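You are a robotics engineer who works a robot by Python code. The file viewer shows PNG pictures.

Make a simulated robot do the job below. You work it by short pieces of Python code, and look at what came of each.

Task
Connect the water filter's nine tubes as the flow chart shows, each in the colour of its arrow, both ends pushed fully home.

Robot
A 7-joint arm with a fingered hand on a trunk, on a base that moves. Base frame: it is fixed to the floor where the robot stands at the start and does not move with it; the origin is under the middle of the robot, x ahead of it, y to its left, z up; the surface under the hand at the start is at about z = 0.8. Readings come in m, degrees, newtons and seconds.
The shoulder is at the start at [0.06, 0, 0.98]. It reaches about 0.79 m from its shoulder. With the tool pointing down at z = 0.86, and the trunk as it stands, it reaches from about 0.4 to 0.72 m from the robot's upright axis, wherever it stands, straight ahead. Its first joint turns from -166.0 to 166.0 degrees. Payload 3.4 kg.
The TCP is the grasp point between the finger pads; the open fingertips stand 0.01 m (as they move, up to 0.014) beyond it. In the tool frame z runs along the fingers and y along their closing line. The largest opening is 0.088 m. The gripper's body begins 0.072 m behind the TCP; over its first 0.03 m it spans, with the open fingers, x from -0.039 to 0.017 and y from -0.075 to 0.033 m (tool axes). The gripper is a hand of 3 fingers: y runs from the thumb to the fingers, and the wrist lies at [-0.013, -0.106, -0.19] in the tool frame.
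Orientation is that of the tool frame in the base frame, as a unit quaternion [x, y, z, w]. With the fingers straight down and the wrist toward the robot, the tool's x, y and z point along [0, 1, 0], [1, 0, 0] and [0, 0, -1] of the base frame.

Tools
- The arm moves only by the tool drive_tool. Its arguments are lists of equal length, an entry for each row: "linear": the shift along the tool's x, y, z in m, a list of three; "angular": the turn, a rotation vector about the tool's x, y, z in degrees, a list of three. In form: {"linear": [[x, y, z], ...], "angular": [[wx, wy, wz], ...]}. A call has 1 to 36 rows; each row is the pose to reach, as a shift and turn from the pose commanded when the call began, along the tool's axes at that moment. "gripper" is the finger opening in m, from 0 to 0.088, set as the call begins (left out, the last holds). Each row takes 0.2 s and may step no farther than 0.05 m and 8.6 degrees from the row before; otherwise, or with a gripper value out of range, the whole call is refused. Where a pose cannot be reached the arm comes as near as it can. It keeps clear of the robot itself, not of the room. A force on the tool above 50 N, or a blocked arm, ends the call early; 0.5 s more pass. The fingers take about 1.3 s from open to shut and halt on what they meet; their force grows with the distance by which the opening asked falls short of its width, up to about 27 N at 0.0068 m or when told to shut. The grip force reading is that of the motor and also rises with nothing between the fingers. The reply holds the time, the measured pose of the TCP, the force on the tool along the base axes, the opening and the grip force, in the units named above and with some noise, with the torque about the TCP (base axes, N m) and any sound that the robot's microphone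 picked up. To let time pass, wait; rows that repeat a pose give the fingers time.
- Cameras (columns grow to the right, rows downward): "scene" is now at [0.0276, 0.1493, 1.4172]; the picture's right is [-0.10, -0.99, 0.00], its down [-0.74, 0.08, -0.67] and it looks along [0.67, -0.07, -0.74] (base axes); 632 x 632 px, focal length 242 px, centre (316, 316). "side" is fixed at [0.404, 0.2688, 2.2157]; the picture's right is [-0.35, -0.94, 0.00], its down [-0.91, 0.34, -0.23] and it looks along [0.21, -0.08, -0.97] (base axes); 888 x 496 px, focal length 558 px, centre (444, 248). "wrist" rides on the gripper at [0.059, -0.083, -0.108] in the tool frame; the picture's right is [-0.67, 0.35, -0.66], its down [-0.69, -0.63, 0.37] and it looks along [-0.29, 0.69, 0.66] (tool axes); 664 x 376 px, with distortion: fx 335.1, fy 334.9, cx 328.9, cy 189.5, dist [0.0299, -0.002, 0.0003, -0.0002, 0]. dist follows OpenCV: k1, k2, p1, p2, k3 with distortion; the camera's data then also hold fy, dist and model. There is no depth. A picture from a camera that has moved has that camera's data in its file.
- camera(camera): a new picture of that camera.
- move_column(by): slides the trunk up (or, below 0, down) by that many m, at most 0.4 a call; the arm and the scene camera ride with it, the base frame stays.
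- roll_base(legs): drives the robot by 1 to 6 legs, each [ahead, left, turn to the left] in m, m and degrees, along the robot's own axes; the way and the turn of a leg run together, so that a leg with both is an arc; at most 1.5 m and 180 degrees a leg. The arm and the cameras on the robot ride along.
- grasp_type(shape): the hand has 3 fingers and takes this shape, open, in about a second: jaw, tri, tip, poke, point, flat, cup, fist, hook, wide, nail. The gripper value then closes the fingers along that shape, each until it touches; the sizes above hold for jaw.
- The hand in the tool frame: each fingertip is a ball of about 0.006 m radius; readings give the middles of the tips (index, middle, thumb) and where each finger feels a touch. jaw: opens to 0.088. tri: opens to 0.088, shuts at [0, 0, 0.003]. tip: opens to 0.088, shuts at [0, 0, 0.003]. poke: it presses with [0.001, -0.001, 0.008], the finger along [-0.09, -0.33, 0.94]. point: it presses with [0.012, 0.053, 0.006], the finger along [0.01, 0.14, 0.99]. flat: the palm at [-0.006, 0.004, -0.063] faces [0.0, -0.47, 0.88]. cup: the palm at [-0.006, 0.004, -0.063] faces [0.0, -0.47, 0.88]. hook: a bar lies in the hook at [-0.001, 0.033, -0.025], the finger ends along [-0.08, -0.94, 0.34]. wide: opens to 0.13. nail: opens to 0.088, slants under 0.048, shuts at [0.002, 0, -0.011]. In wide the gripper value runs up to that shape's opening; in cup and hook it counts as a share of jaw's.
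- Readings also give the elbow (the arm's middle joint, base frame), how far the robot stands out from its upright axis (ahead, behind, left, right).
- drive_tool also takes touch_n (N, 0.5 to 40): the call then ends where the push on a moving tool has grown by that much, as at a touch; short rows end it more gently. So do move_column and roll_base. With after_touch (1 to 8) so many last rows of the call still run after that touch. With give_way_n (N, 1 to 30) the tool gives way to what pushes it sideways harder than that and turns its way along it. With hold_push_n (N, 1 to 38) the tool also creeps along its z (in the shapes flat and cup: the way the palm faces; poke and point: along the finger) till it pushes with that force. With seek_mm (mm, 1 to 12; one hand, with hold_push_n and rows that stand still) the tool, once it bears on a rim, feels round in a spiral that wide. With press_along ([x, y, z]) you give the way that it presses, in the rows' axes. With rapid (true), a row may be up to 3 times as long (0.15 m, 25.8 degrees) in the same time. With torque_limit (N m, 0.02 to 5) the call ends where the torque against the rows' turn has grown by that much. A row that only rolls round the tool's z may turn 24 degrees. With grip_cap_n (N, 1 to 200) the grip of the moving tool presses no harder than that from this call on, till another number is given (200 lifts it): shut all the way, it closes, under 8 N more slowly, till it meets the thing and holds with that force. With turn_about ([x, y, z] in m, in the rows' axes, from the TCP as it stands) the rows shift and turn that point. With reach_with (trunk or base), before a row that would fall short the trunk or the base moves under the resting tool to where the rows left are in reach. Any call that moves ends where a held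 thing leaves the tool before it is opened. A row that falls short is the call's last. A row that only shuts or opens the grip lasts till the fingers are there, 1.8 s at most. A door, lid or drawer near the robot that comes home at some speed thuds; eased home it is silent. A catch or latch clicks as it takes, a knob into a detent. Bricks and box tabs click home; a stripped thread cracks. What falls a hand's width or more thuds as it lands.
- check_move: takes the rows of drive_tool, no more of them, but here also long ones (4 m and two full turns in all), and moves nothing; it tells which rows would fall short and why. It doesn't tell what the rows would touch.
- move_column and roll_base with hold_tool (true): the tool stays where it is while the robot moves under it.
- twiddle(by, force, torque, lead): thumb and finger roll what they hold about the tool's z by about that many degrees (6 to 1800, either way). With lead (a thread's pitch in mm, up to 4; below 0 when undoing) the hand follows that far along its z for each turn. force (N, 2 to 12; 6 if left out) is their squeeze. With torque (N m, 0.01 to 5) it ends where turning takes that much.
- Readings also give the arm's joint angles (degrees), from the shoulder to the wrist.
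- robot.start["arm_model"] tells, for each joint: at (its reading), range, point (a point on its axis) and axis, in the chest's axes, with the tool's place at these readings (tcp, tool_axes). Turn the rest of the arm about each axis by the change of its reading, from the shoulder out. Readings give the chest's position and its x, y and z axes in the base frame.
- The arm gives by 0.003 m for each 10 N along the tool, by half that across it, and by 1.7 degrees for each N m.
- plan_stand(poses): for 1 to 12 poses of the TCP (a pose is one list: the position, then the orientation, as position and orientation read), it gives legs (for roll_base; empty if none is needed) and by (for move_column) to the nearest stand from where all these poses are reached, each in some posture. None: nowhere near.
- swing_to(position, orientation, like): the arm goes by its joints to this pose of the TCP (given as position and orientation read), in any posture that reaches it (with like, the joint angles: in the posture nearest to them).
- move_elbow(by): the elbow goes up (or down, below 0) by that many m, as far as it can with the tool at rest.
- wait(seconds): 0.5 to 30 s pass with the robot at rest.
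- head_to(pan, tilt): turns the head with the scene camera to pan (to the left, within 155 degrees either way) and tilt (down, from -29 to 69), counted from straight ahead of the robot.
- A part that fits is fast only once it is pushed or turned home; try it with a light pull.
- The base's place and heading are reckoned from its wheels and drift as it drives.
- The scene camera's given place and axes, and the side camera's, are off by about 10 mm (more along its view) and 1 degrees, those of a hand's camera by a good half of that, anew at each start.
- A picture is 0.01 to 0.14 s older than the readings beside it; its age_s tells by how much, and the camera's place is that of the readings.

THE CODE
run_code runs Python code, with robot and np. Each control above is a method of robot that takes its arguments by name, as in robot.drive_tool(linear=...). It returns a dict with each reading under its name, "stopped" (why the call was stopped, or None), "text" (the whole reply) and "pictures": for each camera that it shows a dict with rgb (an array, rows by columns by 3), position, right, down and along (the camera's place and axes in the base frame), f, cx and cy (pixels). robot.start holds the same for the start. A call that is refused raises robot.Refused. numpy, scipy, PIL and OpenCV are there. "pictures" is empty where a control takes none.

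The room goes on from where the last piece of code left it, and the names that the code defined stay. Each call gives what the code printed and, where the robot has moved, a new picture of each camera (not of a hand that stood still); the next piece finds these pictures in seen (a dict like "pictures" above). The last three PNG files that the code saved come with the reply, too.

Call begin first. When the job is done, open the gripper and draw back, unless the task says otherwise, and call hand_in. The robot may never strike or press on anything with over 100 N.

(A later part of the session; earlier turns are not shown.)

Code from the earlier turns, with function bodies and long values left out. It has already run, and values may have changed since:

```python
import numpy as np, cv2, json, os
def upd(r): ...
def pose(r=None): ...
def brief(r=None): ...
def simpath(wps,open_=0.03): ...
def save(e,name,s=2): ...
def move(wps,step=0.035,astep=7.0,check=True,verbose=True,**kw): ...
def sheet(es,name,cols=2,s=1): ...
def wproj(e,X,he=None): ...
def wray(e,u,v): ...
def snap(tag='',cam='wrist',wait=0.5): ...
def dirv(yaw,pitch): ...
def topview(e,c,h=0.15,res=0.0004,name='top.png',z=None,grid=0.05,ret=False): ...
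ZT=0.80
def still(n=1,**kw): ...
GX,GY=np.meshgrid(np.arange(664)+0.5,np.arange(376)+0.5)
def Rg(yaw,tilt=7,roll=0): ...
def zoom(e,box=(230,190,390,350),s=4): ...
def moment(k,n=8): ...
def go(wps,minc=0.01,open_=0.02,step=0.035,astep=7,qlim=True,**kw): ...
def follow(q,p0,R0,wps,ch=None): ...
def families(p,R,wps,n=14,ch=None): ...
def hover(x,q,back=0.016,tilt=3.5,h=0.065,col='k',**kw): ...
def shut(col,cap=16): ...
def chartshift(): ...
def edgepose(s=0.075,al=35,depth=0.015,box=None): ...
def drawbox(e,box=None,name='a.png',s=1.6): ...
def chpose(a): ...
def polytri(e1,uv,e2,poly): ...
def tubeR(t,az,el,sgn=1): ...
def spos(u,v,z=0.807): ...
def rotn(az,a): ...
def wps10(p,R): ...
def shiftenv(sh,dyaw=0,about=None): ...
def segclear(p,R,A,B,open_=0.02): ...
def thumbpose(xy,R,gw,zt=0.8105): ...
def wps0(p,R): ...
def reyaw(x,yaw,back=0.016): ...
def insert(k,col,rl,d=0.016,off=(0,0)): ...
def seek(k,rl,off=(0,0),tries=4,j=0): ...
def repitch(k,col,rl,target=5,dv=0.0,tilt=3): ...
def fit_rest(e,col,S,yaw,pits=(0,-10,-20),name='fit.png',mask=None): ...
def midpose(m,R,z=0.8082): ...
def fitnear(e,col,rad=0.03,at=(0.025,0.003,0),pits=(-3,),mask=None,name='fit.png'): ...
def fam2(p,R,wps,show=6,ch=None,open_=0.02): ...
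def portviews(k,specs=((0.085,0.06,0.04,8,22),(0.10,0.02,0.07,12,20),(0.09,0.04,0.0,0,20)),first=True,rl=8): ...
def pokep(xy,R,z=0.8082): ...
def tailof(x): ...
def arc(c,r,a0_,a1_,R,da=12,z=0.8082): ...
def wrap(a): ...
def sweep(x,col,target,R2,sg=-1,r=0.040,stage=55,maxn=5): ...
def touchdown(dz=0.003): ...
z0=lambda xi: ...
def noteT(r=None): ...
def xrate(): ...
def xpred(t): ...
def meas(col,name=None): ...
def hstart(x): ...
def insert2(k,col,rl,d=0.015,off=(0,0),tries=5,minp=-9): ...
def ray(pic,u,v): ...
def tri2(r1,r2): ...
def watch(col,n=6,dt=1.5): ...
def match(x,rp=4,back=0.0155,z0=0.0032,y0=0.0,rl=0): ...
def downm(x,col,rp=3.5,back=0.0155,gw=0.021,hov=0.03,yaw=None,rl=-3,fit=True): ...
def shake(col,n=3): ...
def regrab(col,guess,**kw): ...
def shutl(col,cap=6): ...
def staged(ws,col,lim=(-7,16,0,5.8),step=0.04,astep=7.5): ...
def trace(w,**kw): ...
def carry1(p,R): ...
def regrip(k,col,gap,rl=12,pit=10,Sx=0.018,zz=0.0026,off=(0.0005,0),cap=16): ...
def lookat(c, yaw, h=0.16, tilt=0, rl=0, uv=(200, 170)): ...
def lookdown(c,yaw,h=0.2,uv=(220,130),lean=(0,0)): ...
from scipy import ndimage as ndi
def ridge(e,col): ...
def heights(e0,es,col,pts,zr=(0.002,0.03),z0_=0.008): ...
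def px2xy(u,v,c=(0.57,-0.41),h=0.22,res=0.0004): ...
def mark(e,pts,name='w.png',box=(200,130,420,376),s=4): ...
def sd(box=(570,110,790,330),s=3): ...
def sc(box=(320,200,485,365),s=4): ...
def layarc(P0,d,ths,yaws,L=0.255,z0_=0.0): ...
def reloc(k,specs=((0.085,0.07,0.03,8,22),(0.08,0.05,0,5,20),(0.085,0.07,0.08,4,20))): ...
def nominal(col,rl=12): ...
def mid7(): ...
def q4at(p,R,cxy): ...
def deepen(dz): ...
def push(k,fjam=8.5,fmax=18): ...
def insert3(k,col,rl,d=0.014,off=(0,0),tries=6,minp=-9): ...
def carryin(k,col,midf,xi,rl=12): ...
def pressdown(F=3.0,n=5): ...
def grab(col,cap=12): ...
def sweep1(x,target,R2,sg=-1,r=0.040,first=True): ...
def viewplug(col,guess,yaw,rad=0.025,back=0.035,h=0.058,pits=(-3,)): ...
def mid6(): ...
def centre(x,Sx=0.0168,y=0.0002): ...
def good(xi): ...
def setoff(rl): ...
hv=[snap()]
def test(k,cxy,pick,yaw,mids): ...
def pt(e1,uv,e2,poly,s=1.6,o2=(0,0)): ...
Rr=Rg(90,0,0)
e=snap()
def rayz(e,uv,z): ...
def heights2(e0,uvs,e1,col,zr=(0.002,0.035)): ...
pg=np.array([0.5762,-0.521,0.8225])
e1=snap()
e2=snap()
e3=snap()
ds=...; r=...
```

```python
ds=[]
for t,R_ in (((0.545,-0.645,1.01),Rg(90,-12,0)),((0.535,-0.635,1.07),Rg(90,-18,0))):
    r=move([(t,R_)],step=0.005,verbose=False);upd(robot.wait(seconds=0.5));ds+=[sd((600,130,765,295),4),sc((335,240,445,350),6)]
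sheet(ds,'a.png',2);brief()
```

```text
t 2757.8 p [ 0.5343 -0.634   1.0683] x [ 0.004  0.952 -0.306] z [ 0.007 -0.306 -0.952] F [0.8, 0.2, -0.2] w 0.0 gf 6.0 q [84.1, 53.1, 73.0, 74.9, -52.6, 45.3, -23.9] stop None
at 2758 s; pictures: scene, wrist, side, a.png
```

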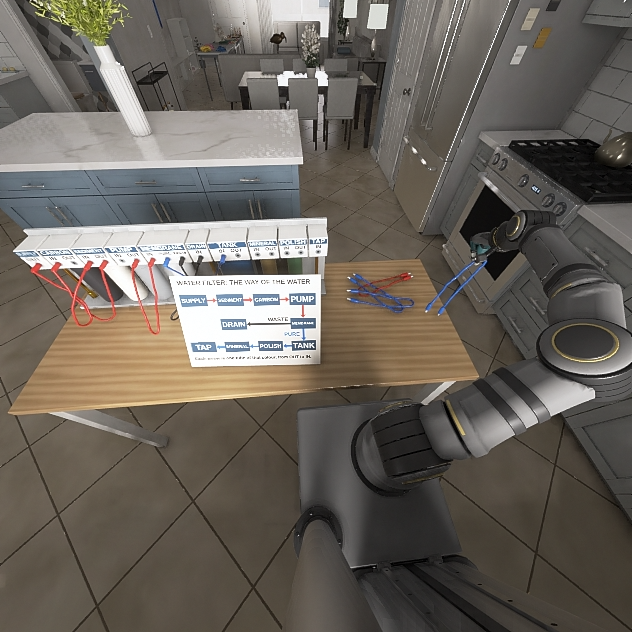

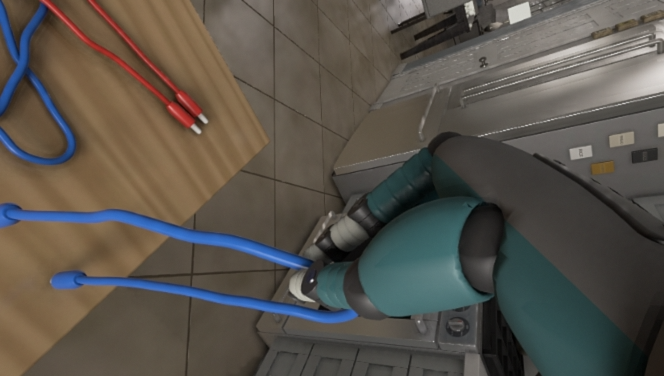

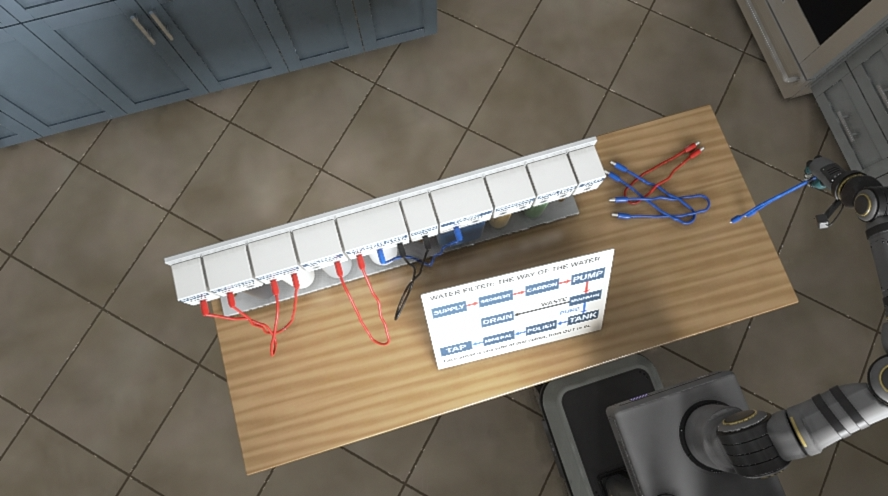

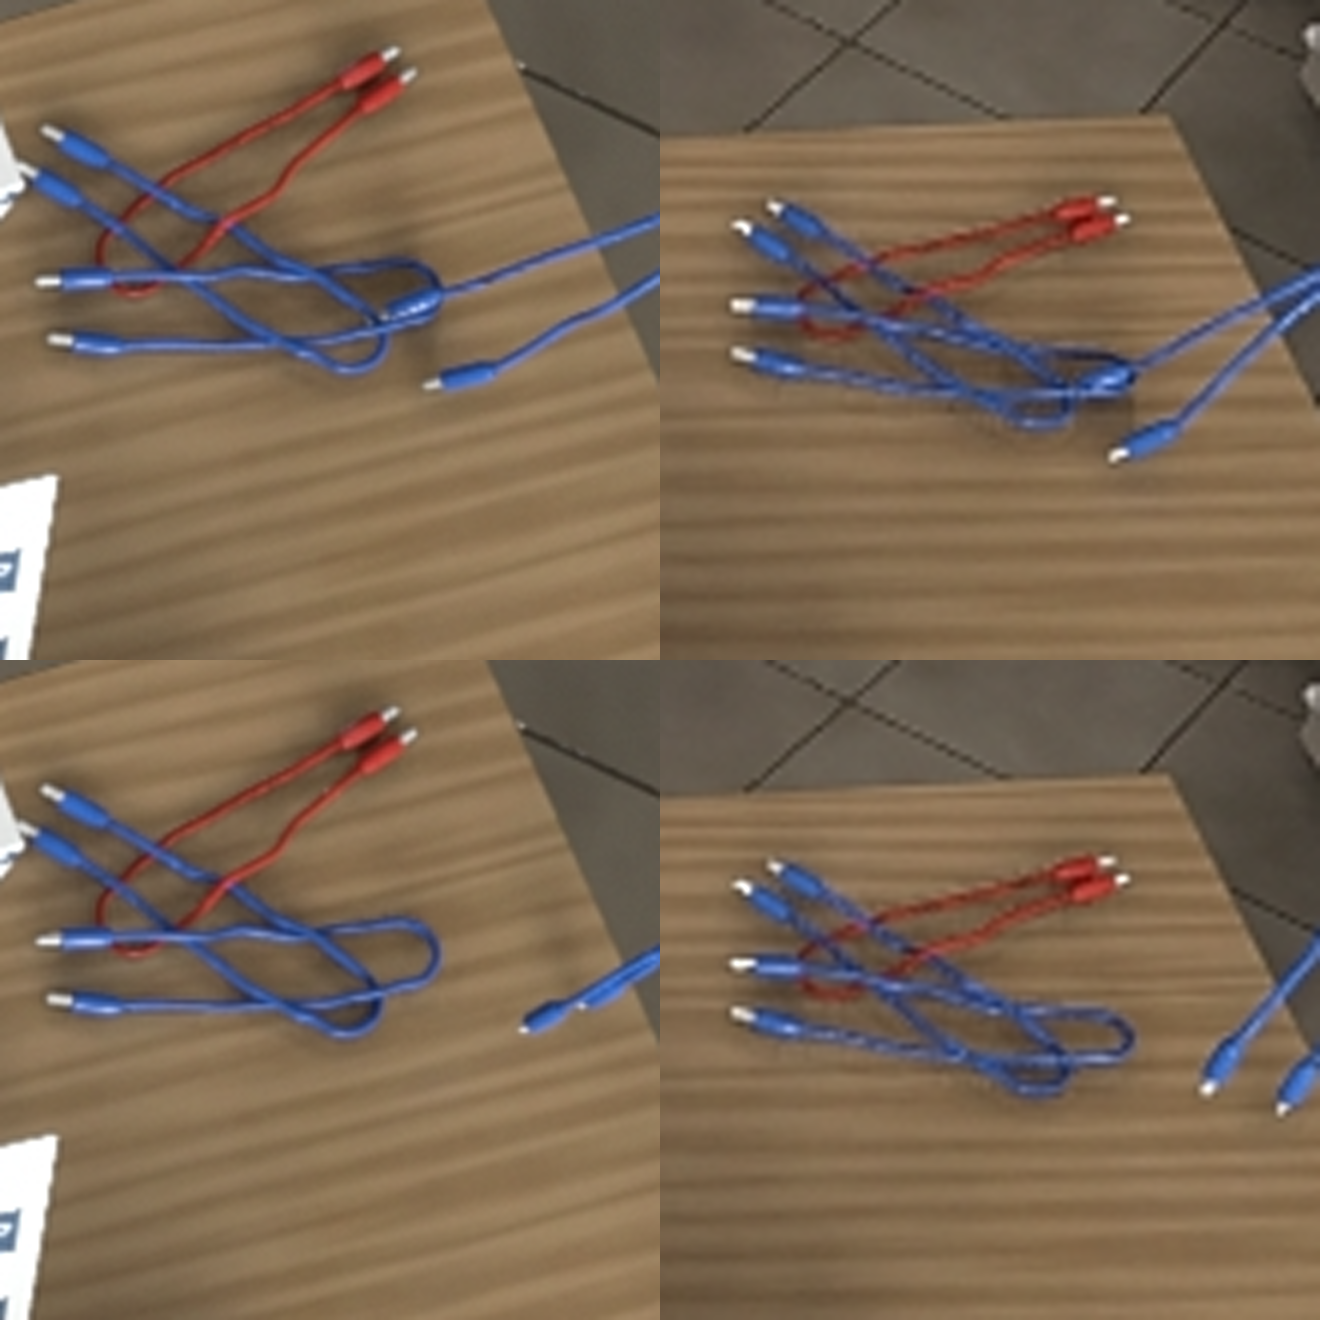

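```python
w0=[((0.50,-0.54,1.11),Rg(115,-18,0)),((0.48,-0.46,1.11),Rg(165,-18,0)),((0.50,-0.39,1.10),Rg(212,-18,0))]
w1=[((0.535,-0.355,1.04),Rg(214,-18,0)),((0.575,-0.315,0.96),Rg(215,-18,0)),((0.605,-0.285,0.89),Rg(215,-18,0))]
w2=[((0.625,-0.265,0.83),Rg(215,-18,0))]
print(simpath(w0),simpath(w0+w1),simpath(w0+w1+w2))
r=move(w0,step=0.012,astep=4);upd(robot.wait(seconds=1));sheet([sd((580,150,800,370)),sc((320,220,485,385))],'a.png',2)
```

```text
({'table': 0.2704, 'unit': 0.2305, 'chart': 0.19}, 0.0, array([  65.,   73.,  101.,   63.,  -36.,  110., -115.]), 5.3) ({'table': 0.0836, 'unit': 0.0871, 'chart': 0.1047}, 0.0, array([  38.,   92.,   86.,   47.,  -48.,   92., -126.]), 5.3) ({'table': 0.0236, 'unit': 0.0626, 'chart': 0.1047}, 0.0001, array([  24.,   98.,   85.,   25.,  -50.,   92., -135.]), 5.3)
t 2766.6 p [ 0.4993 -0.3898  1.102 ] x [-0.808 -0.503 -0.307] z [ 0.259  0.165 -0.952] F [0.3, -0.1, -0.3] w 0.0 gf 4.9 q [65.4, 72.5, 100.3, 63.7, -35.6, 109.6, -115.3] stop None
at 2768 s; pictures: scene, wrist, side, a.png
```

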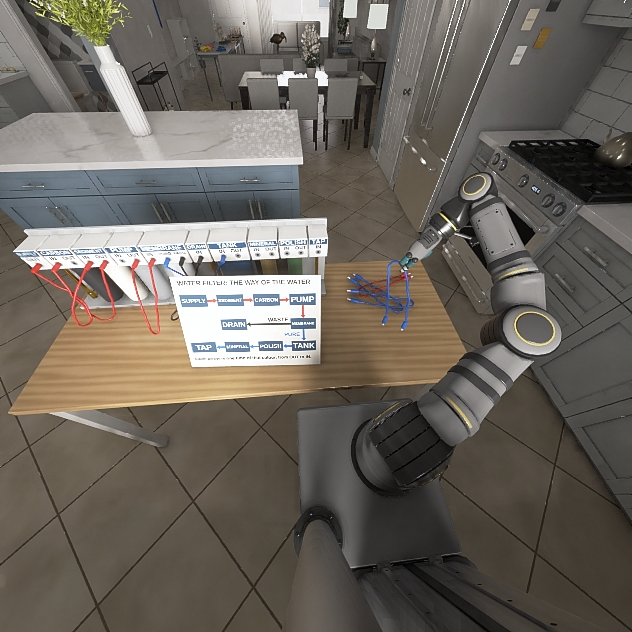

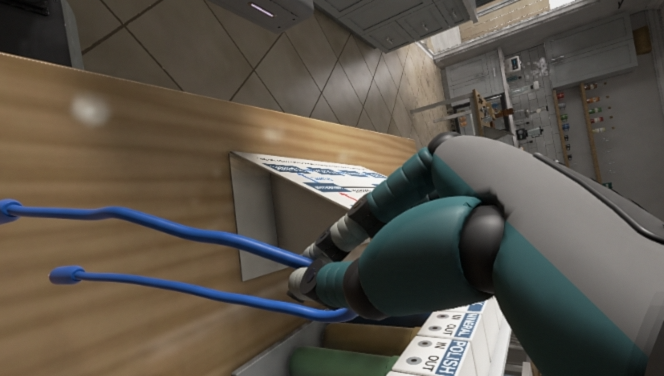

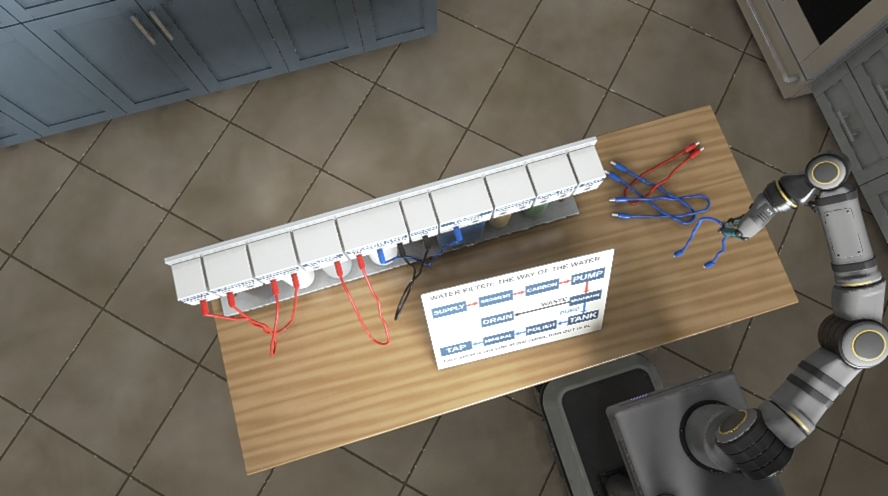

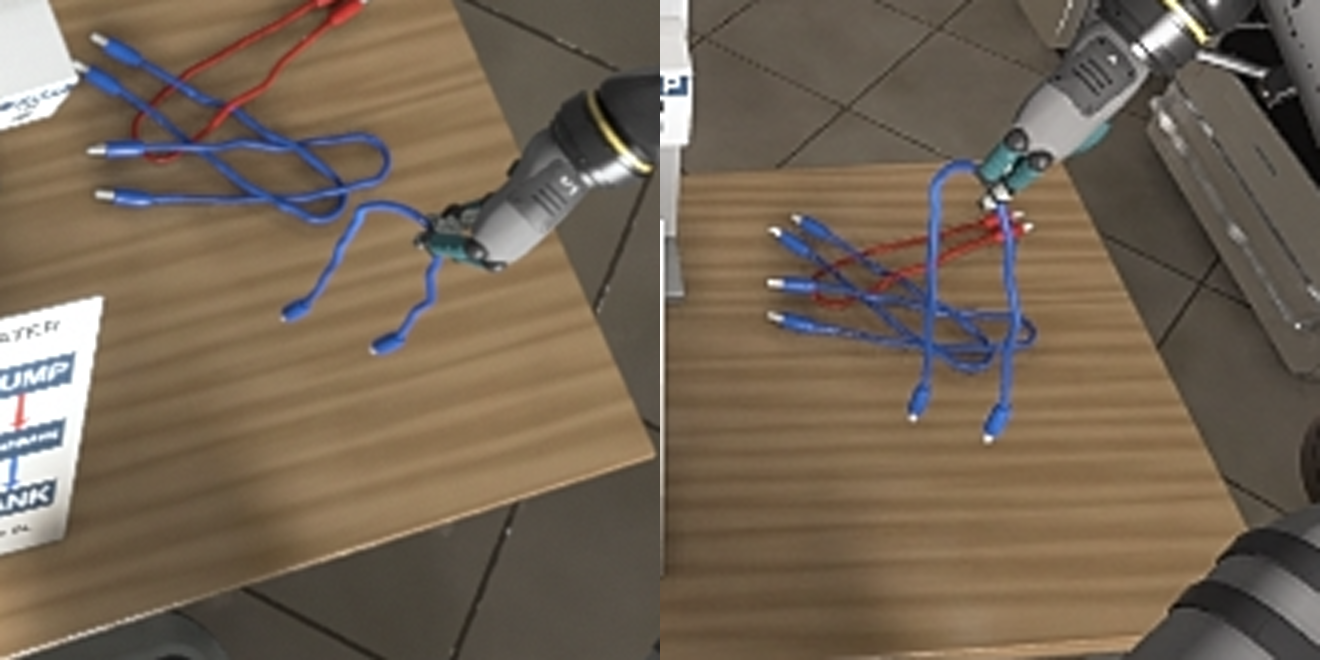

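```python
w1=[((0.49,-0.40,1.06),Rg(212,-18,0)),((0.535,-0.355,1.02),Rg(214,-18,0)),((0.575,-0.315,0.95),Rg(215,-18,0)),((0.602,-0.285,0.88),Rg(215,-18,0))]
w2=[((0.615,-0.262,0.835),Rg(215,-18,0))]
print(simpath(w1+w2))
r=move(w1,step=0.01,astep=4);a=[sd((560,150,780,370)),sc((300,230,465,395))]
r=move(w2,step=0.008,astep=4);sheet(a+[sd((560,150,780,370)),sc((300,230,465,395))],'a.png',2)
```

```text
({'table': 0.0286, 'unit': 0.0709, 'chart': 0.1071}, 0.0, array([  33.,   97.,   84.,   41.,  -50.,   88., -130.]), 7.5)
t 2774.6 p [ 0.6018 -0.2859  0.8788] x [-0.776 -0.552 -0.305] z [ 0.252  0.171 -0.952] F [-0.2, -0.4, -0.4] w 0.0 gf 6.2 q [39.3, 89.7, 80.3, 49.0, -43.4, 88.7, -127.8] stop None
t 2776.4 p [ 0.6148 -0.2629  0.8356] x [-0.777 -0.547 -0.313] z [ 0.256  0.18  -0.95 ] F [-0.2, 0.0, 1.4] w 0.0 gf 5.8 q [31.7, 94.6, 78.4, 39.5, -43.6, 86.8, -131.7] stop None
at 2776 s; pictures: scene, wrist, side, a.png
```

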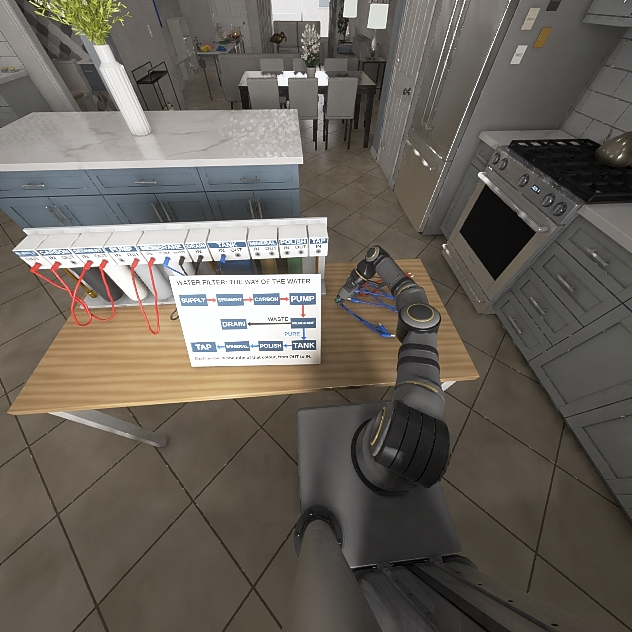

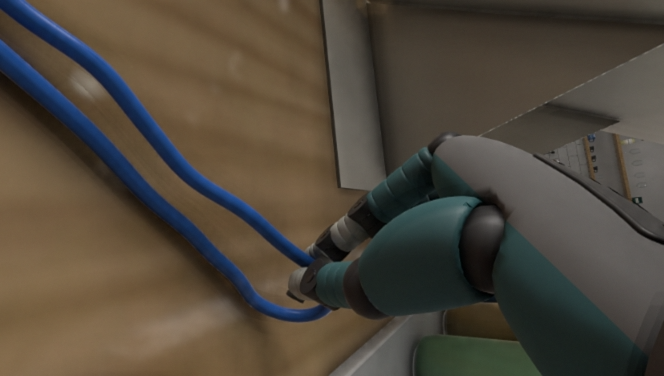

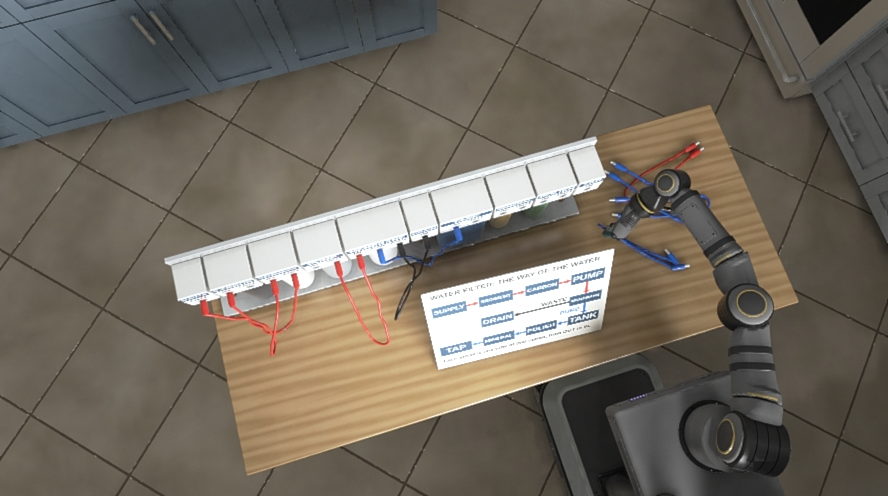

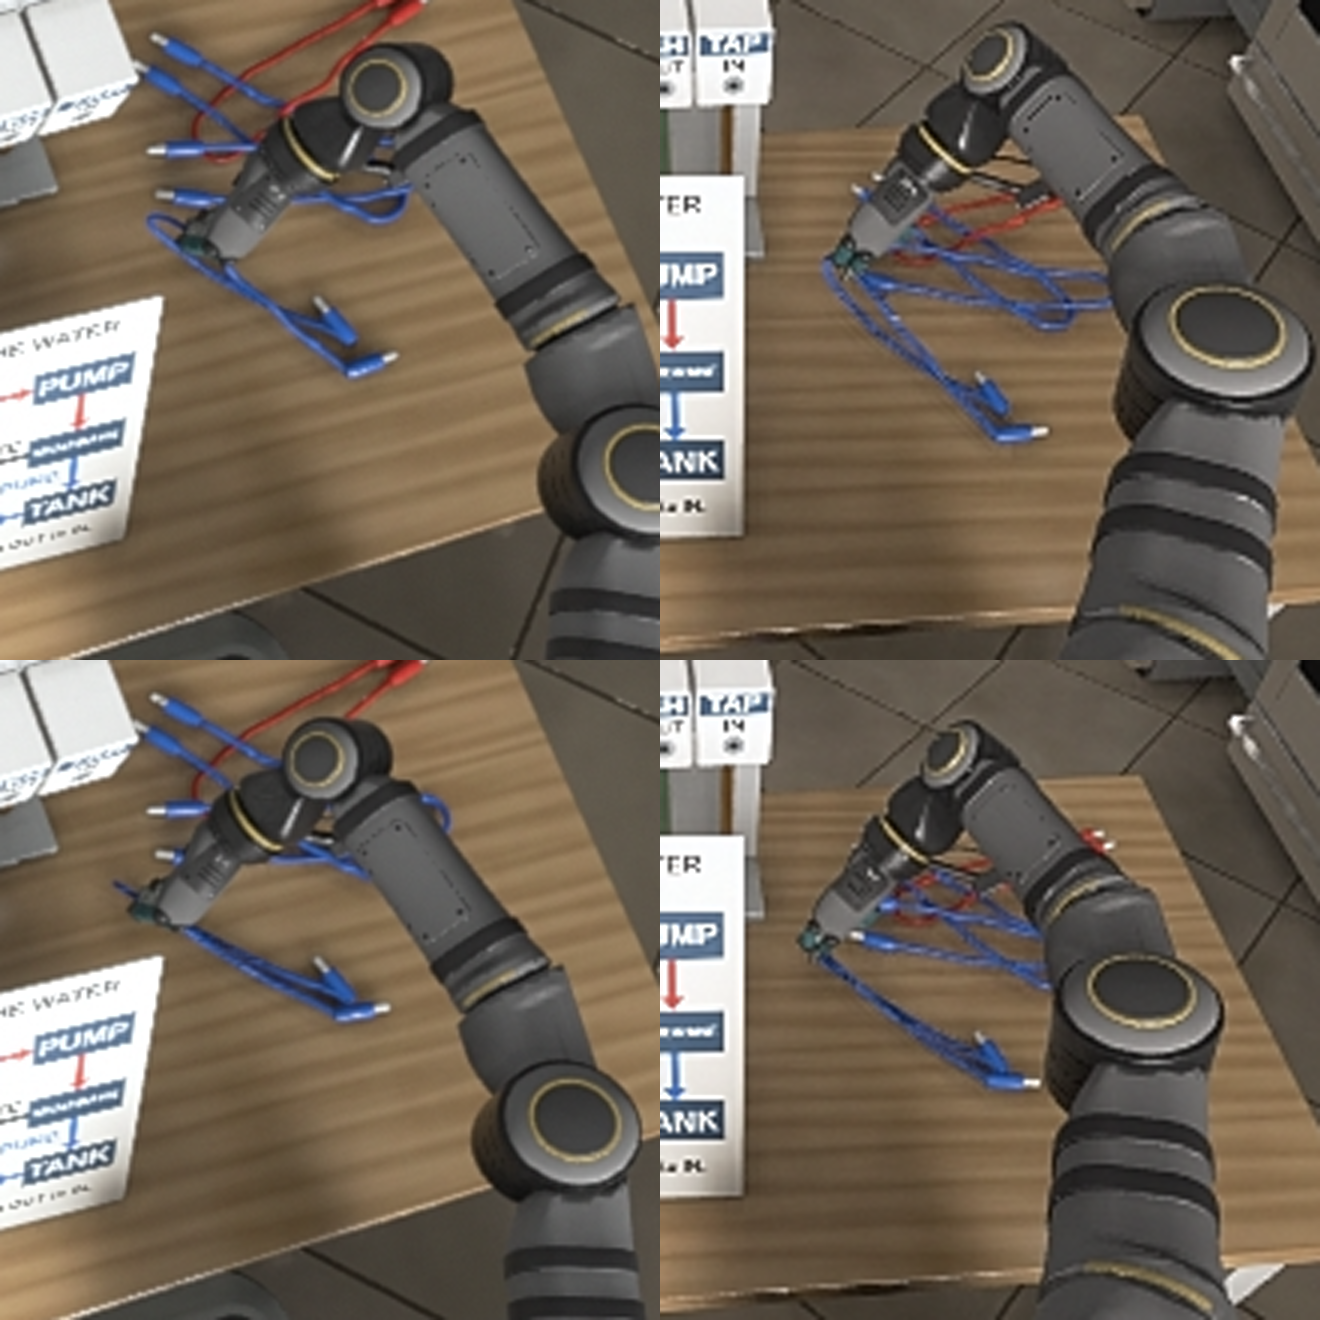

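```python
w=[((0.603,-0.247,0.828),Rg(212,-16,0)),((0.596,-0.238,0.815),Rg(208,-14,0))];print(simpath(w))
r=move(w,step=0.005,astep=3,touch_n=4);a=[sd((560,150,780,370))]
still(4,gripper=0.022);p,R=pose();move([(p+[0,0,0.015],R),((0.56,-0.29,0.88),Rg(200,-10,0)),((0.50,-0.36,0.90),Rg(170,-4,0))],step=0.015,verbose=False)
upd(robot.grasp_type(shape='jaw'));still(3,gripper=0.021,grip_cap_n=12)
p,R=lookdown((0.53,-0.36),100,0.27,uv=(200,170),lean=(0.25,0));print(simpath([(p,R)]));move([(p,R)]);e=snap(wait=0.8)
topview(e,(0.55,-0.34),h=0.17,res=0.0004,name='top.png',z=ZT+0.006);sheet(a+[sd((560,150,780,370))],'a.png',2)
```

```text
({'table': 0.0089, 'unit': 0.0638, 'chart': 0.1009}, 0.0001, array([  38.,   94.,   76.,   57.,  -45.,   76., -117.]), 24.0)
t 2778.8 p [ 0.597  -0.2385  0.8139] x [-0.861 -0.452 -0.234] z [ 0.206  0.112 -0.972] F [-0.1, -0.1, -0.5] w 0.0 gf 5.5 q [37.8, 96.5, 78.9, 55.0, -48.7, 77.4, -116.7] stop None
({'table': 0.0952, 'unit': 0.1838, 'chart': 0.1438}, 0.0, array([ 68.,  44.,  60., 100., -45.,  46.,  -4.]), 42.1)
t 2789.9 p [ 0.5131 -0.4241  0.9404] x [-0.152  0.987 -0.058] z [-0.341 -0.108 -0.934] F [0.2, -0.5, -0.4] w 0.0219 gf 0.0 q [67.6, 45.3, 60.2, 98.3, -46.1, 46.6, -4.0] stop None
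at 2791 s; pictures: scene, wrist, side, top.png, a.png
```

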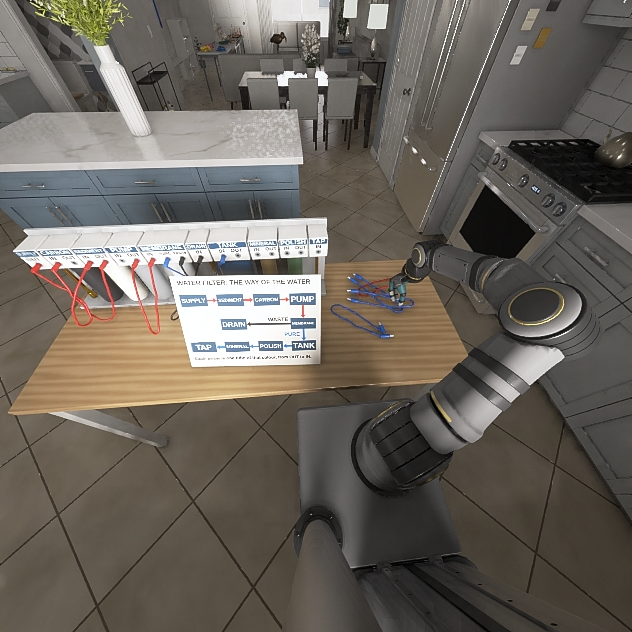

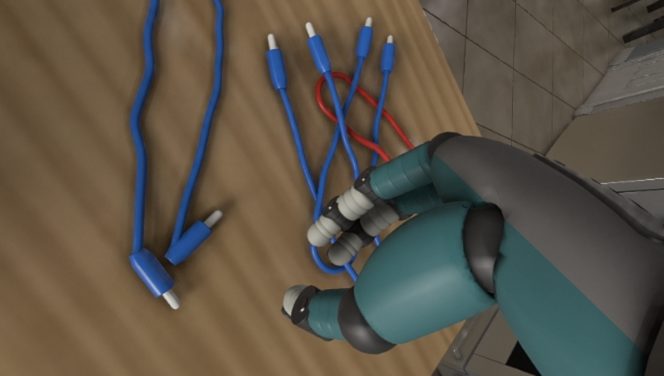

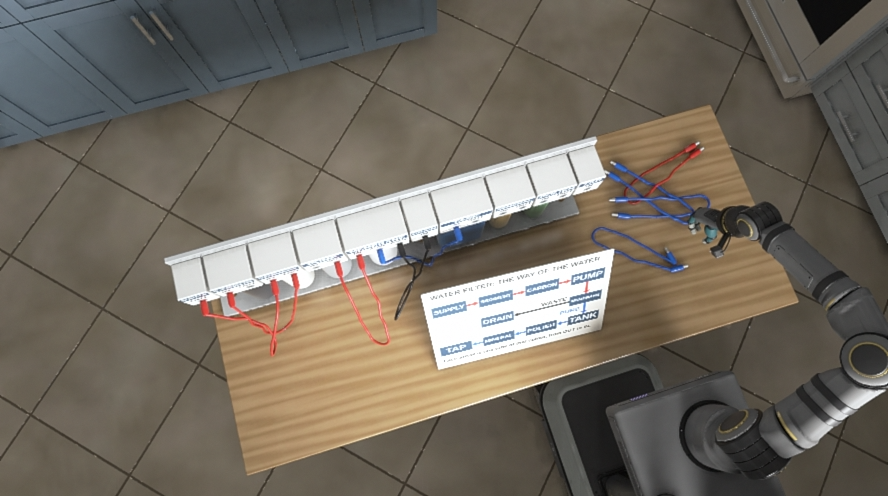

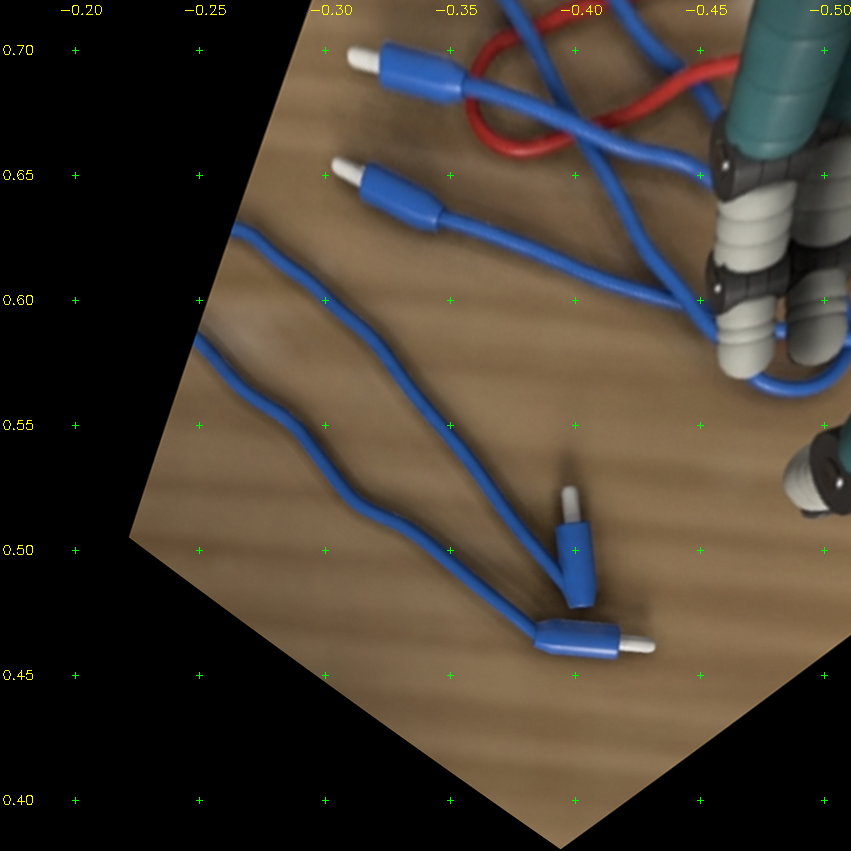

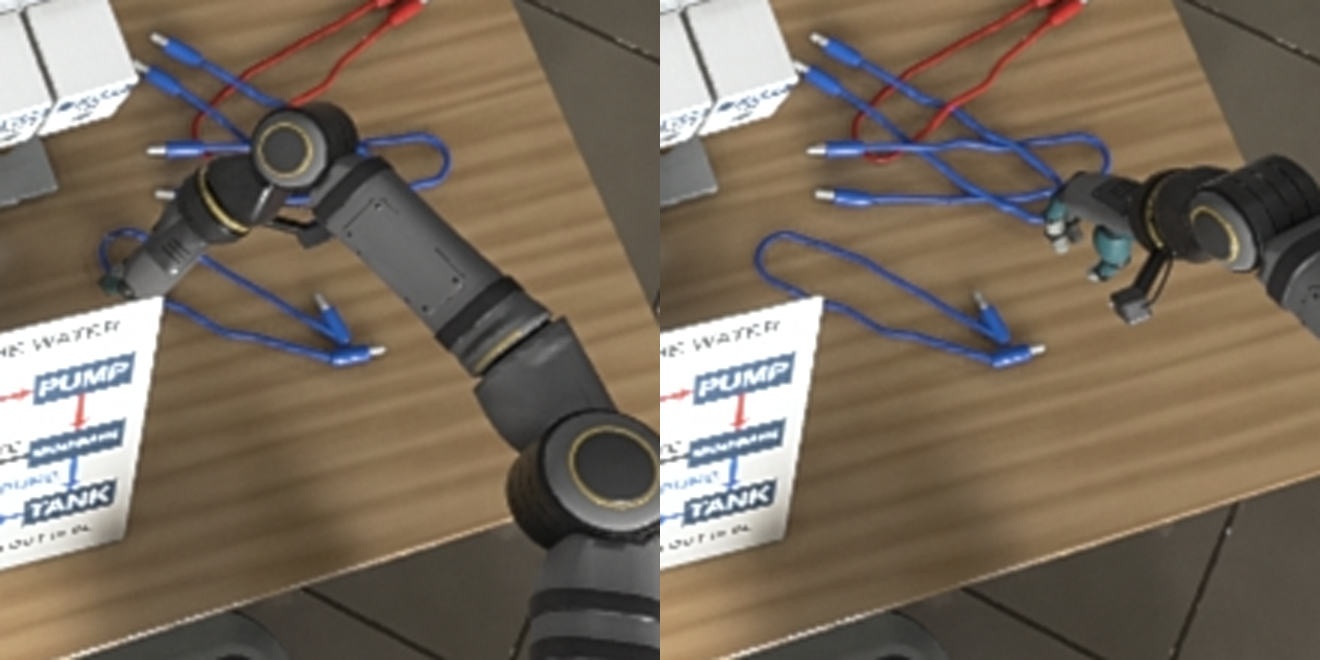

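```python
x1=fit_rest(e,'b',(0.511,-0.399),5,pits=(-3,),name=None);x2=fit_rest(e,'b',(0.463,-0.417),-94,pits=(-3,),name=None)
def sweep1(x,target,R2,sg=-1,r=0.040,a0=24,rs=0.042,lead=13):
    tl=tailof(x);s_=tl[:2]+rs*dirv(x[3]-sg*a0,0)[:2];p,R=pose();d=(sg*(target-x[3]))%360
    w=arc(tl,r,x[3]-sg*13,x[3]+sg*(d-lead),R2)
    s=simpath([(np.r_[p[:2],max(p[2],0.832)],R),pokep(s_,R2,0.84),pokep(s_,R2)]+w,0.01);assert s[1]<0.002 and min(s[0].values())>0.002,s
    move([(np.r_[p[:2],max(p[2],0.832)],R),pokep(s_,R2,0.84)],verbose=False);move([pokep(s_,R2,0.8175)],verbose=False);move([pokep(s_,R2,0.8088)],step=0.004,verbose=False,touch_n=3);e0=snap()
    move(w,step=0.006,verbose=False);e1=snap()
    p,R=pose();a=x[3]+sg*(d-lead);away=-sg*dirv(a+90,0)
    move([(p+away*0.003+[0,0,0.004],R),(p+away*0.005+[0,0,0.03],R)],step=0.015,verbose=False);return [e0,e1]
upd(robot.grasp_type(shape='poke'))
go([((0.50,-0.42,0.90),Rg(40,4,0)),((0.50,-0.40,0.87),Rg(-5,6,0))],qlim=False);brief()
es=sweep1(x1,-35,Rg(-5,6,0),a0=15,rs=0.043)
x,e=viewplug('b',tailof(x1)+0.034*dirv(-35,0),-20);sheet(es+[e],'w.png',2);print(tailof(x));brief()
```

```text
[ 0.5102 -0.3985  0.8079  5.7204  1.1449] -> [ 0.5099 -0.3988  0.8072  5.9413  1.0394] res 0.18 w 0.99 c 10.6 low -0.1
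in hand S [ 33.8  47.7 123.6] yaw 93.1 pitch -21.5
  [  0.4633  -0.4161   0.8076 -95.7002   0.7111] -> [  0.4634  -0.4162   0.8069 -95.4591  -0.1942] res 0.21 w 0.95 c 13.8 low 0.1
in hand S [ 23.6   2.6 141.6] yaw -167.8 pitch 8.2
t 2796.2 p [ 0.4992 -0.399   0.8714] x [ 0.991 -0.085  0.104] z [ 0.103 -0.01  -0.995] F [1.4, -0.3, 0.3] w 0.0001 gf 0.0 q [21.8, 37.1, 20.7, 110.8, -70.3, 53.0, 143.2] stop None
[  1.8582   0.5039  -0.4238 -42.    ]
  [  0.5041  -0.4231   0.8082 -42.3352  -3.3515] -> [  0.5041  -0.4236   0.807  -41.4034  -1.8195] res 0.17 w 0.94 c 12.8 low 0.2
in hand S [30.3  1.7 53.2] yaw 21.3 pitch 6.7
[ 0.4786 -0.4012  0.8081]
t 2805.3 p [ 0.4713 -0.4098  0.8567] x [ 0.935 -0.344  0.092] z [ 0.085 -0.033 -0.996] F [-0.5, 0.4, 0.8] w 0.0001 gf 0.0 q [21.3, 40.2, 19.1, 108.8, -63.2, 58.4, 150.7] stop None
at 2805 s; pictures: scene, wrist, side, fit.png, w.png
```

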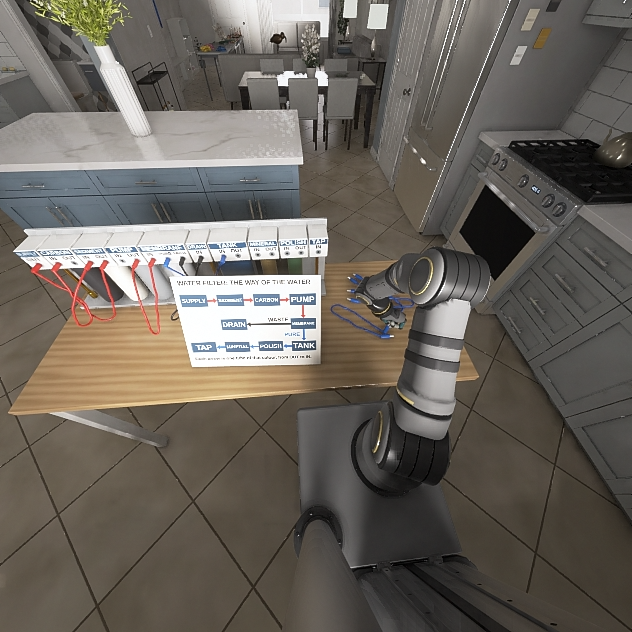

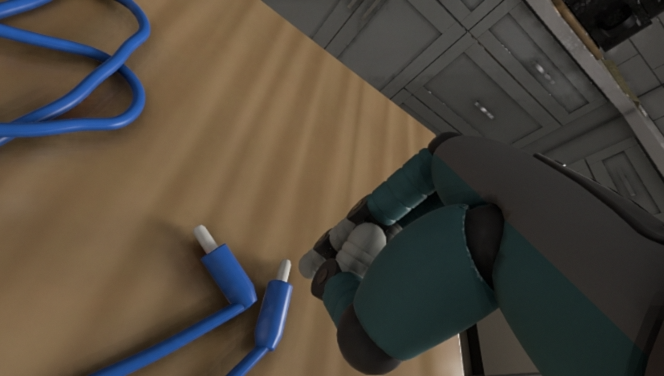

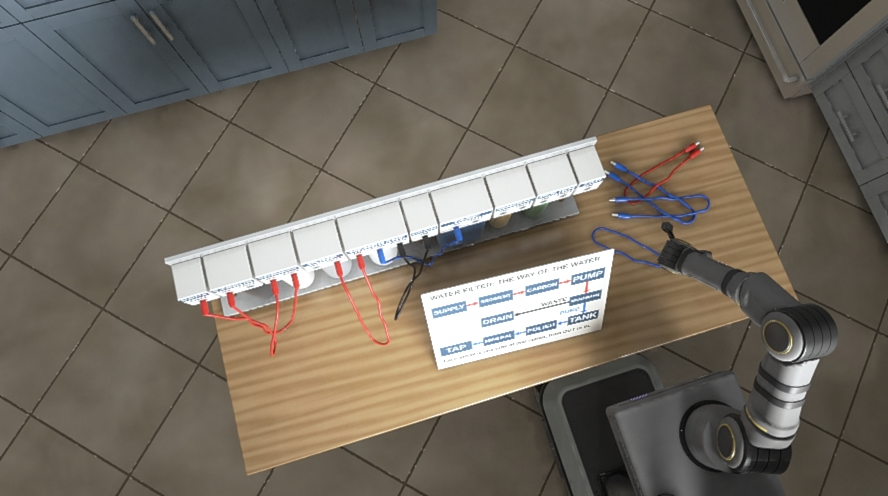

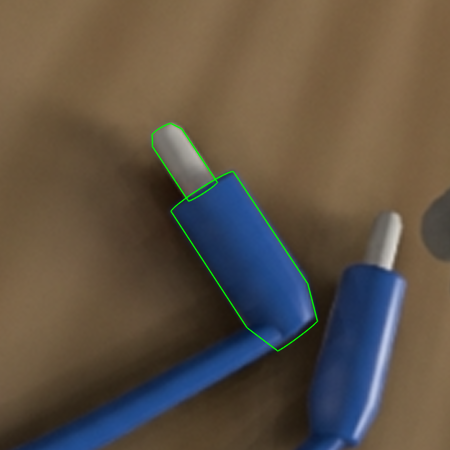

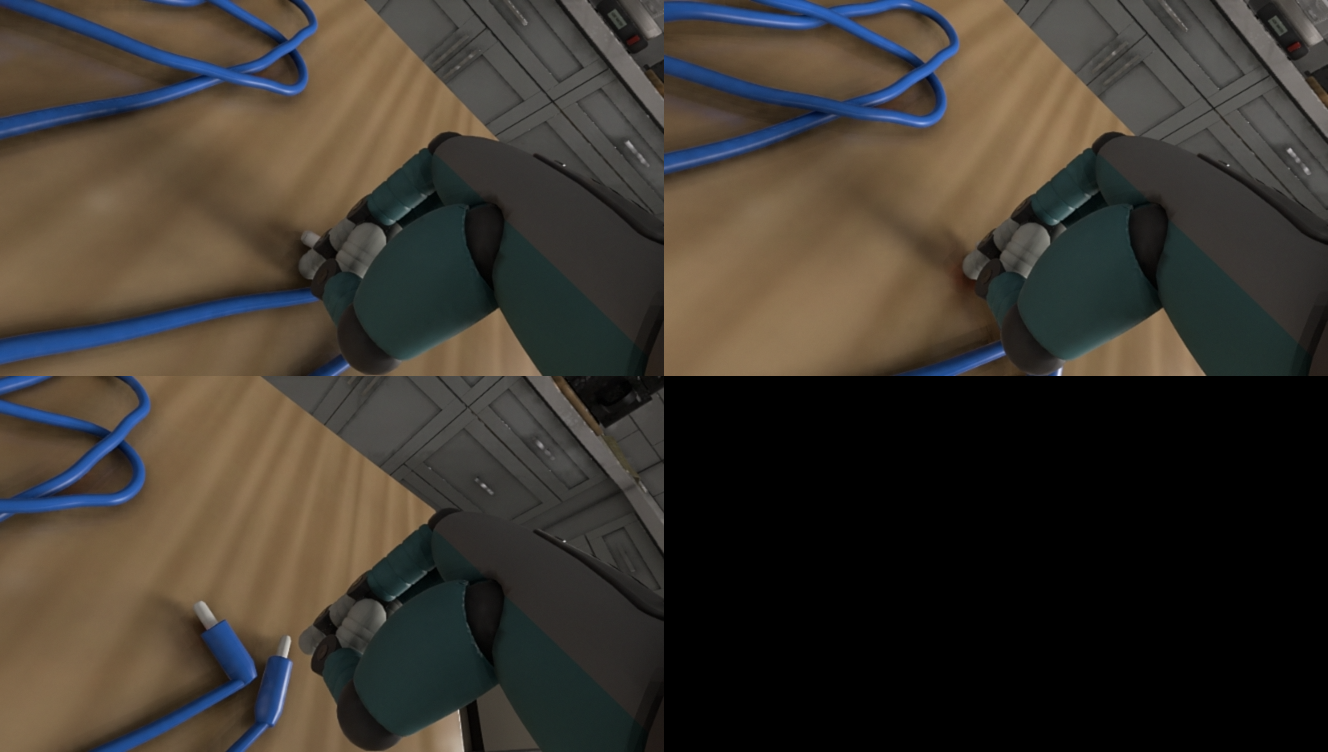

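```python
X1=x.copy();x2=fit_rest(e,'b',x2[:2],x2[3],pits=(-3,),name=None,mask=GX<296)
es=sweep1(x2,-150,Rg(-5,6,0),a0=17,rs=0.043)
x,e=viewplug('b',X1[:3],-20,rad=0.01);X1=x.copy();sheet(es+[e],'w.png',2);print(tailof(x))
nominal('b')
for cxy in((0.06,-0.17),(0.07,-0.10)):
    test(15,cxy,(0.492,-0.413),-41,[((0.505,-0.40,0.87),-35,0),((0.55,-0.34,0.98),-22,2),((0.60,-0.23,1.06),-8,8)])
```

```text
[  0.4629  -0.4176   0.806  -95.3172   1.9362] -> [  0.4638  -0.417    0.8073 -96.8136   1.1971] res 0.24 w 0.85 c 21.9 low -0.1
in hand S [-9.5  9.3 49.2] yaw 76.5 pitch 0.1
[  1.8642   0.5031  -0.4236 -42.    ]
  [  0.5034  -0.4236   0.8078 -40.8963  -0.1324] -> [  0.5032  -0.4238   0.807  -40.8345  -1.2513] res 0.18 w 0.92 c 14.0 low 0.2
in hand S [29.  -0.9 54.4] yaw 21.0 pitch 5.9
[ 0.4775 -0.4016  0.8078]
-- 15 (0.06, -0.17) (0.492, -0.413) -41
6.8 [  9.  55. -10.  89. -34.  54. 139.] -> [-18.  68.   7.  17. -32. 100. 110.] step 26 marg 15 chart 0.041 em 0.0002
7.2 [ -6.  60. -29.  89. -13.  50. 126.] -> [-21.  68. -16.  17. -10.  99. 107.] step 26 marg 15 chart 0.041 em 0.0002
-- 15 (0.07, -0.1) (0.492, -0.413) -41
2.6 [ 18.  58.  -9.  83. -37.  53. 133.] -> [ -8.  51.  10.  47. -33.  86. 111.] step 11 marg 29 chart 0.041 em 0.0001
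2.9 [  5.  62. -28.  83. -16.  48. 121.] -> [-18.  52. -15.  47. -14.  83. 105.] step 11 marg 32 chart 0.033 em 0.0002
at 2816 s; pictures: scene, wrist, side, fit.png, w.png
```

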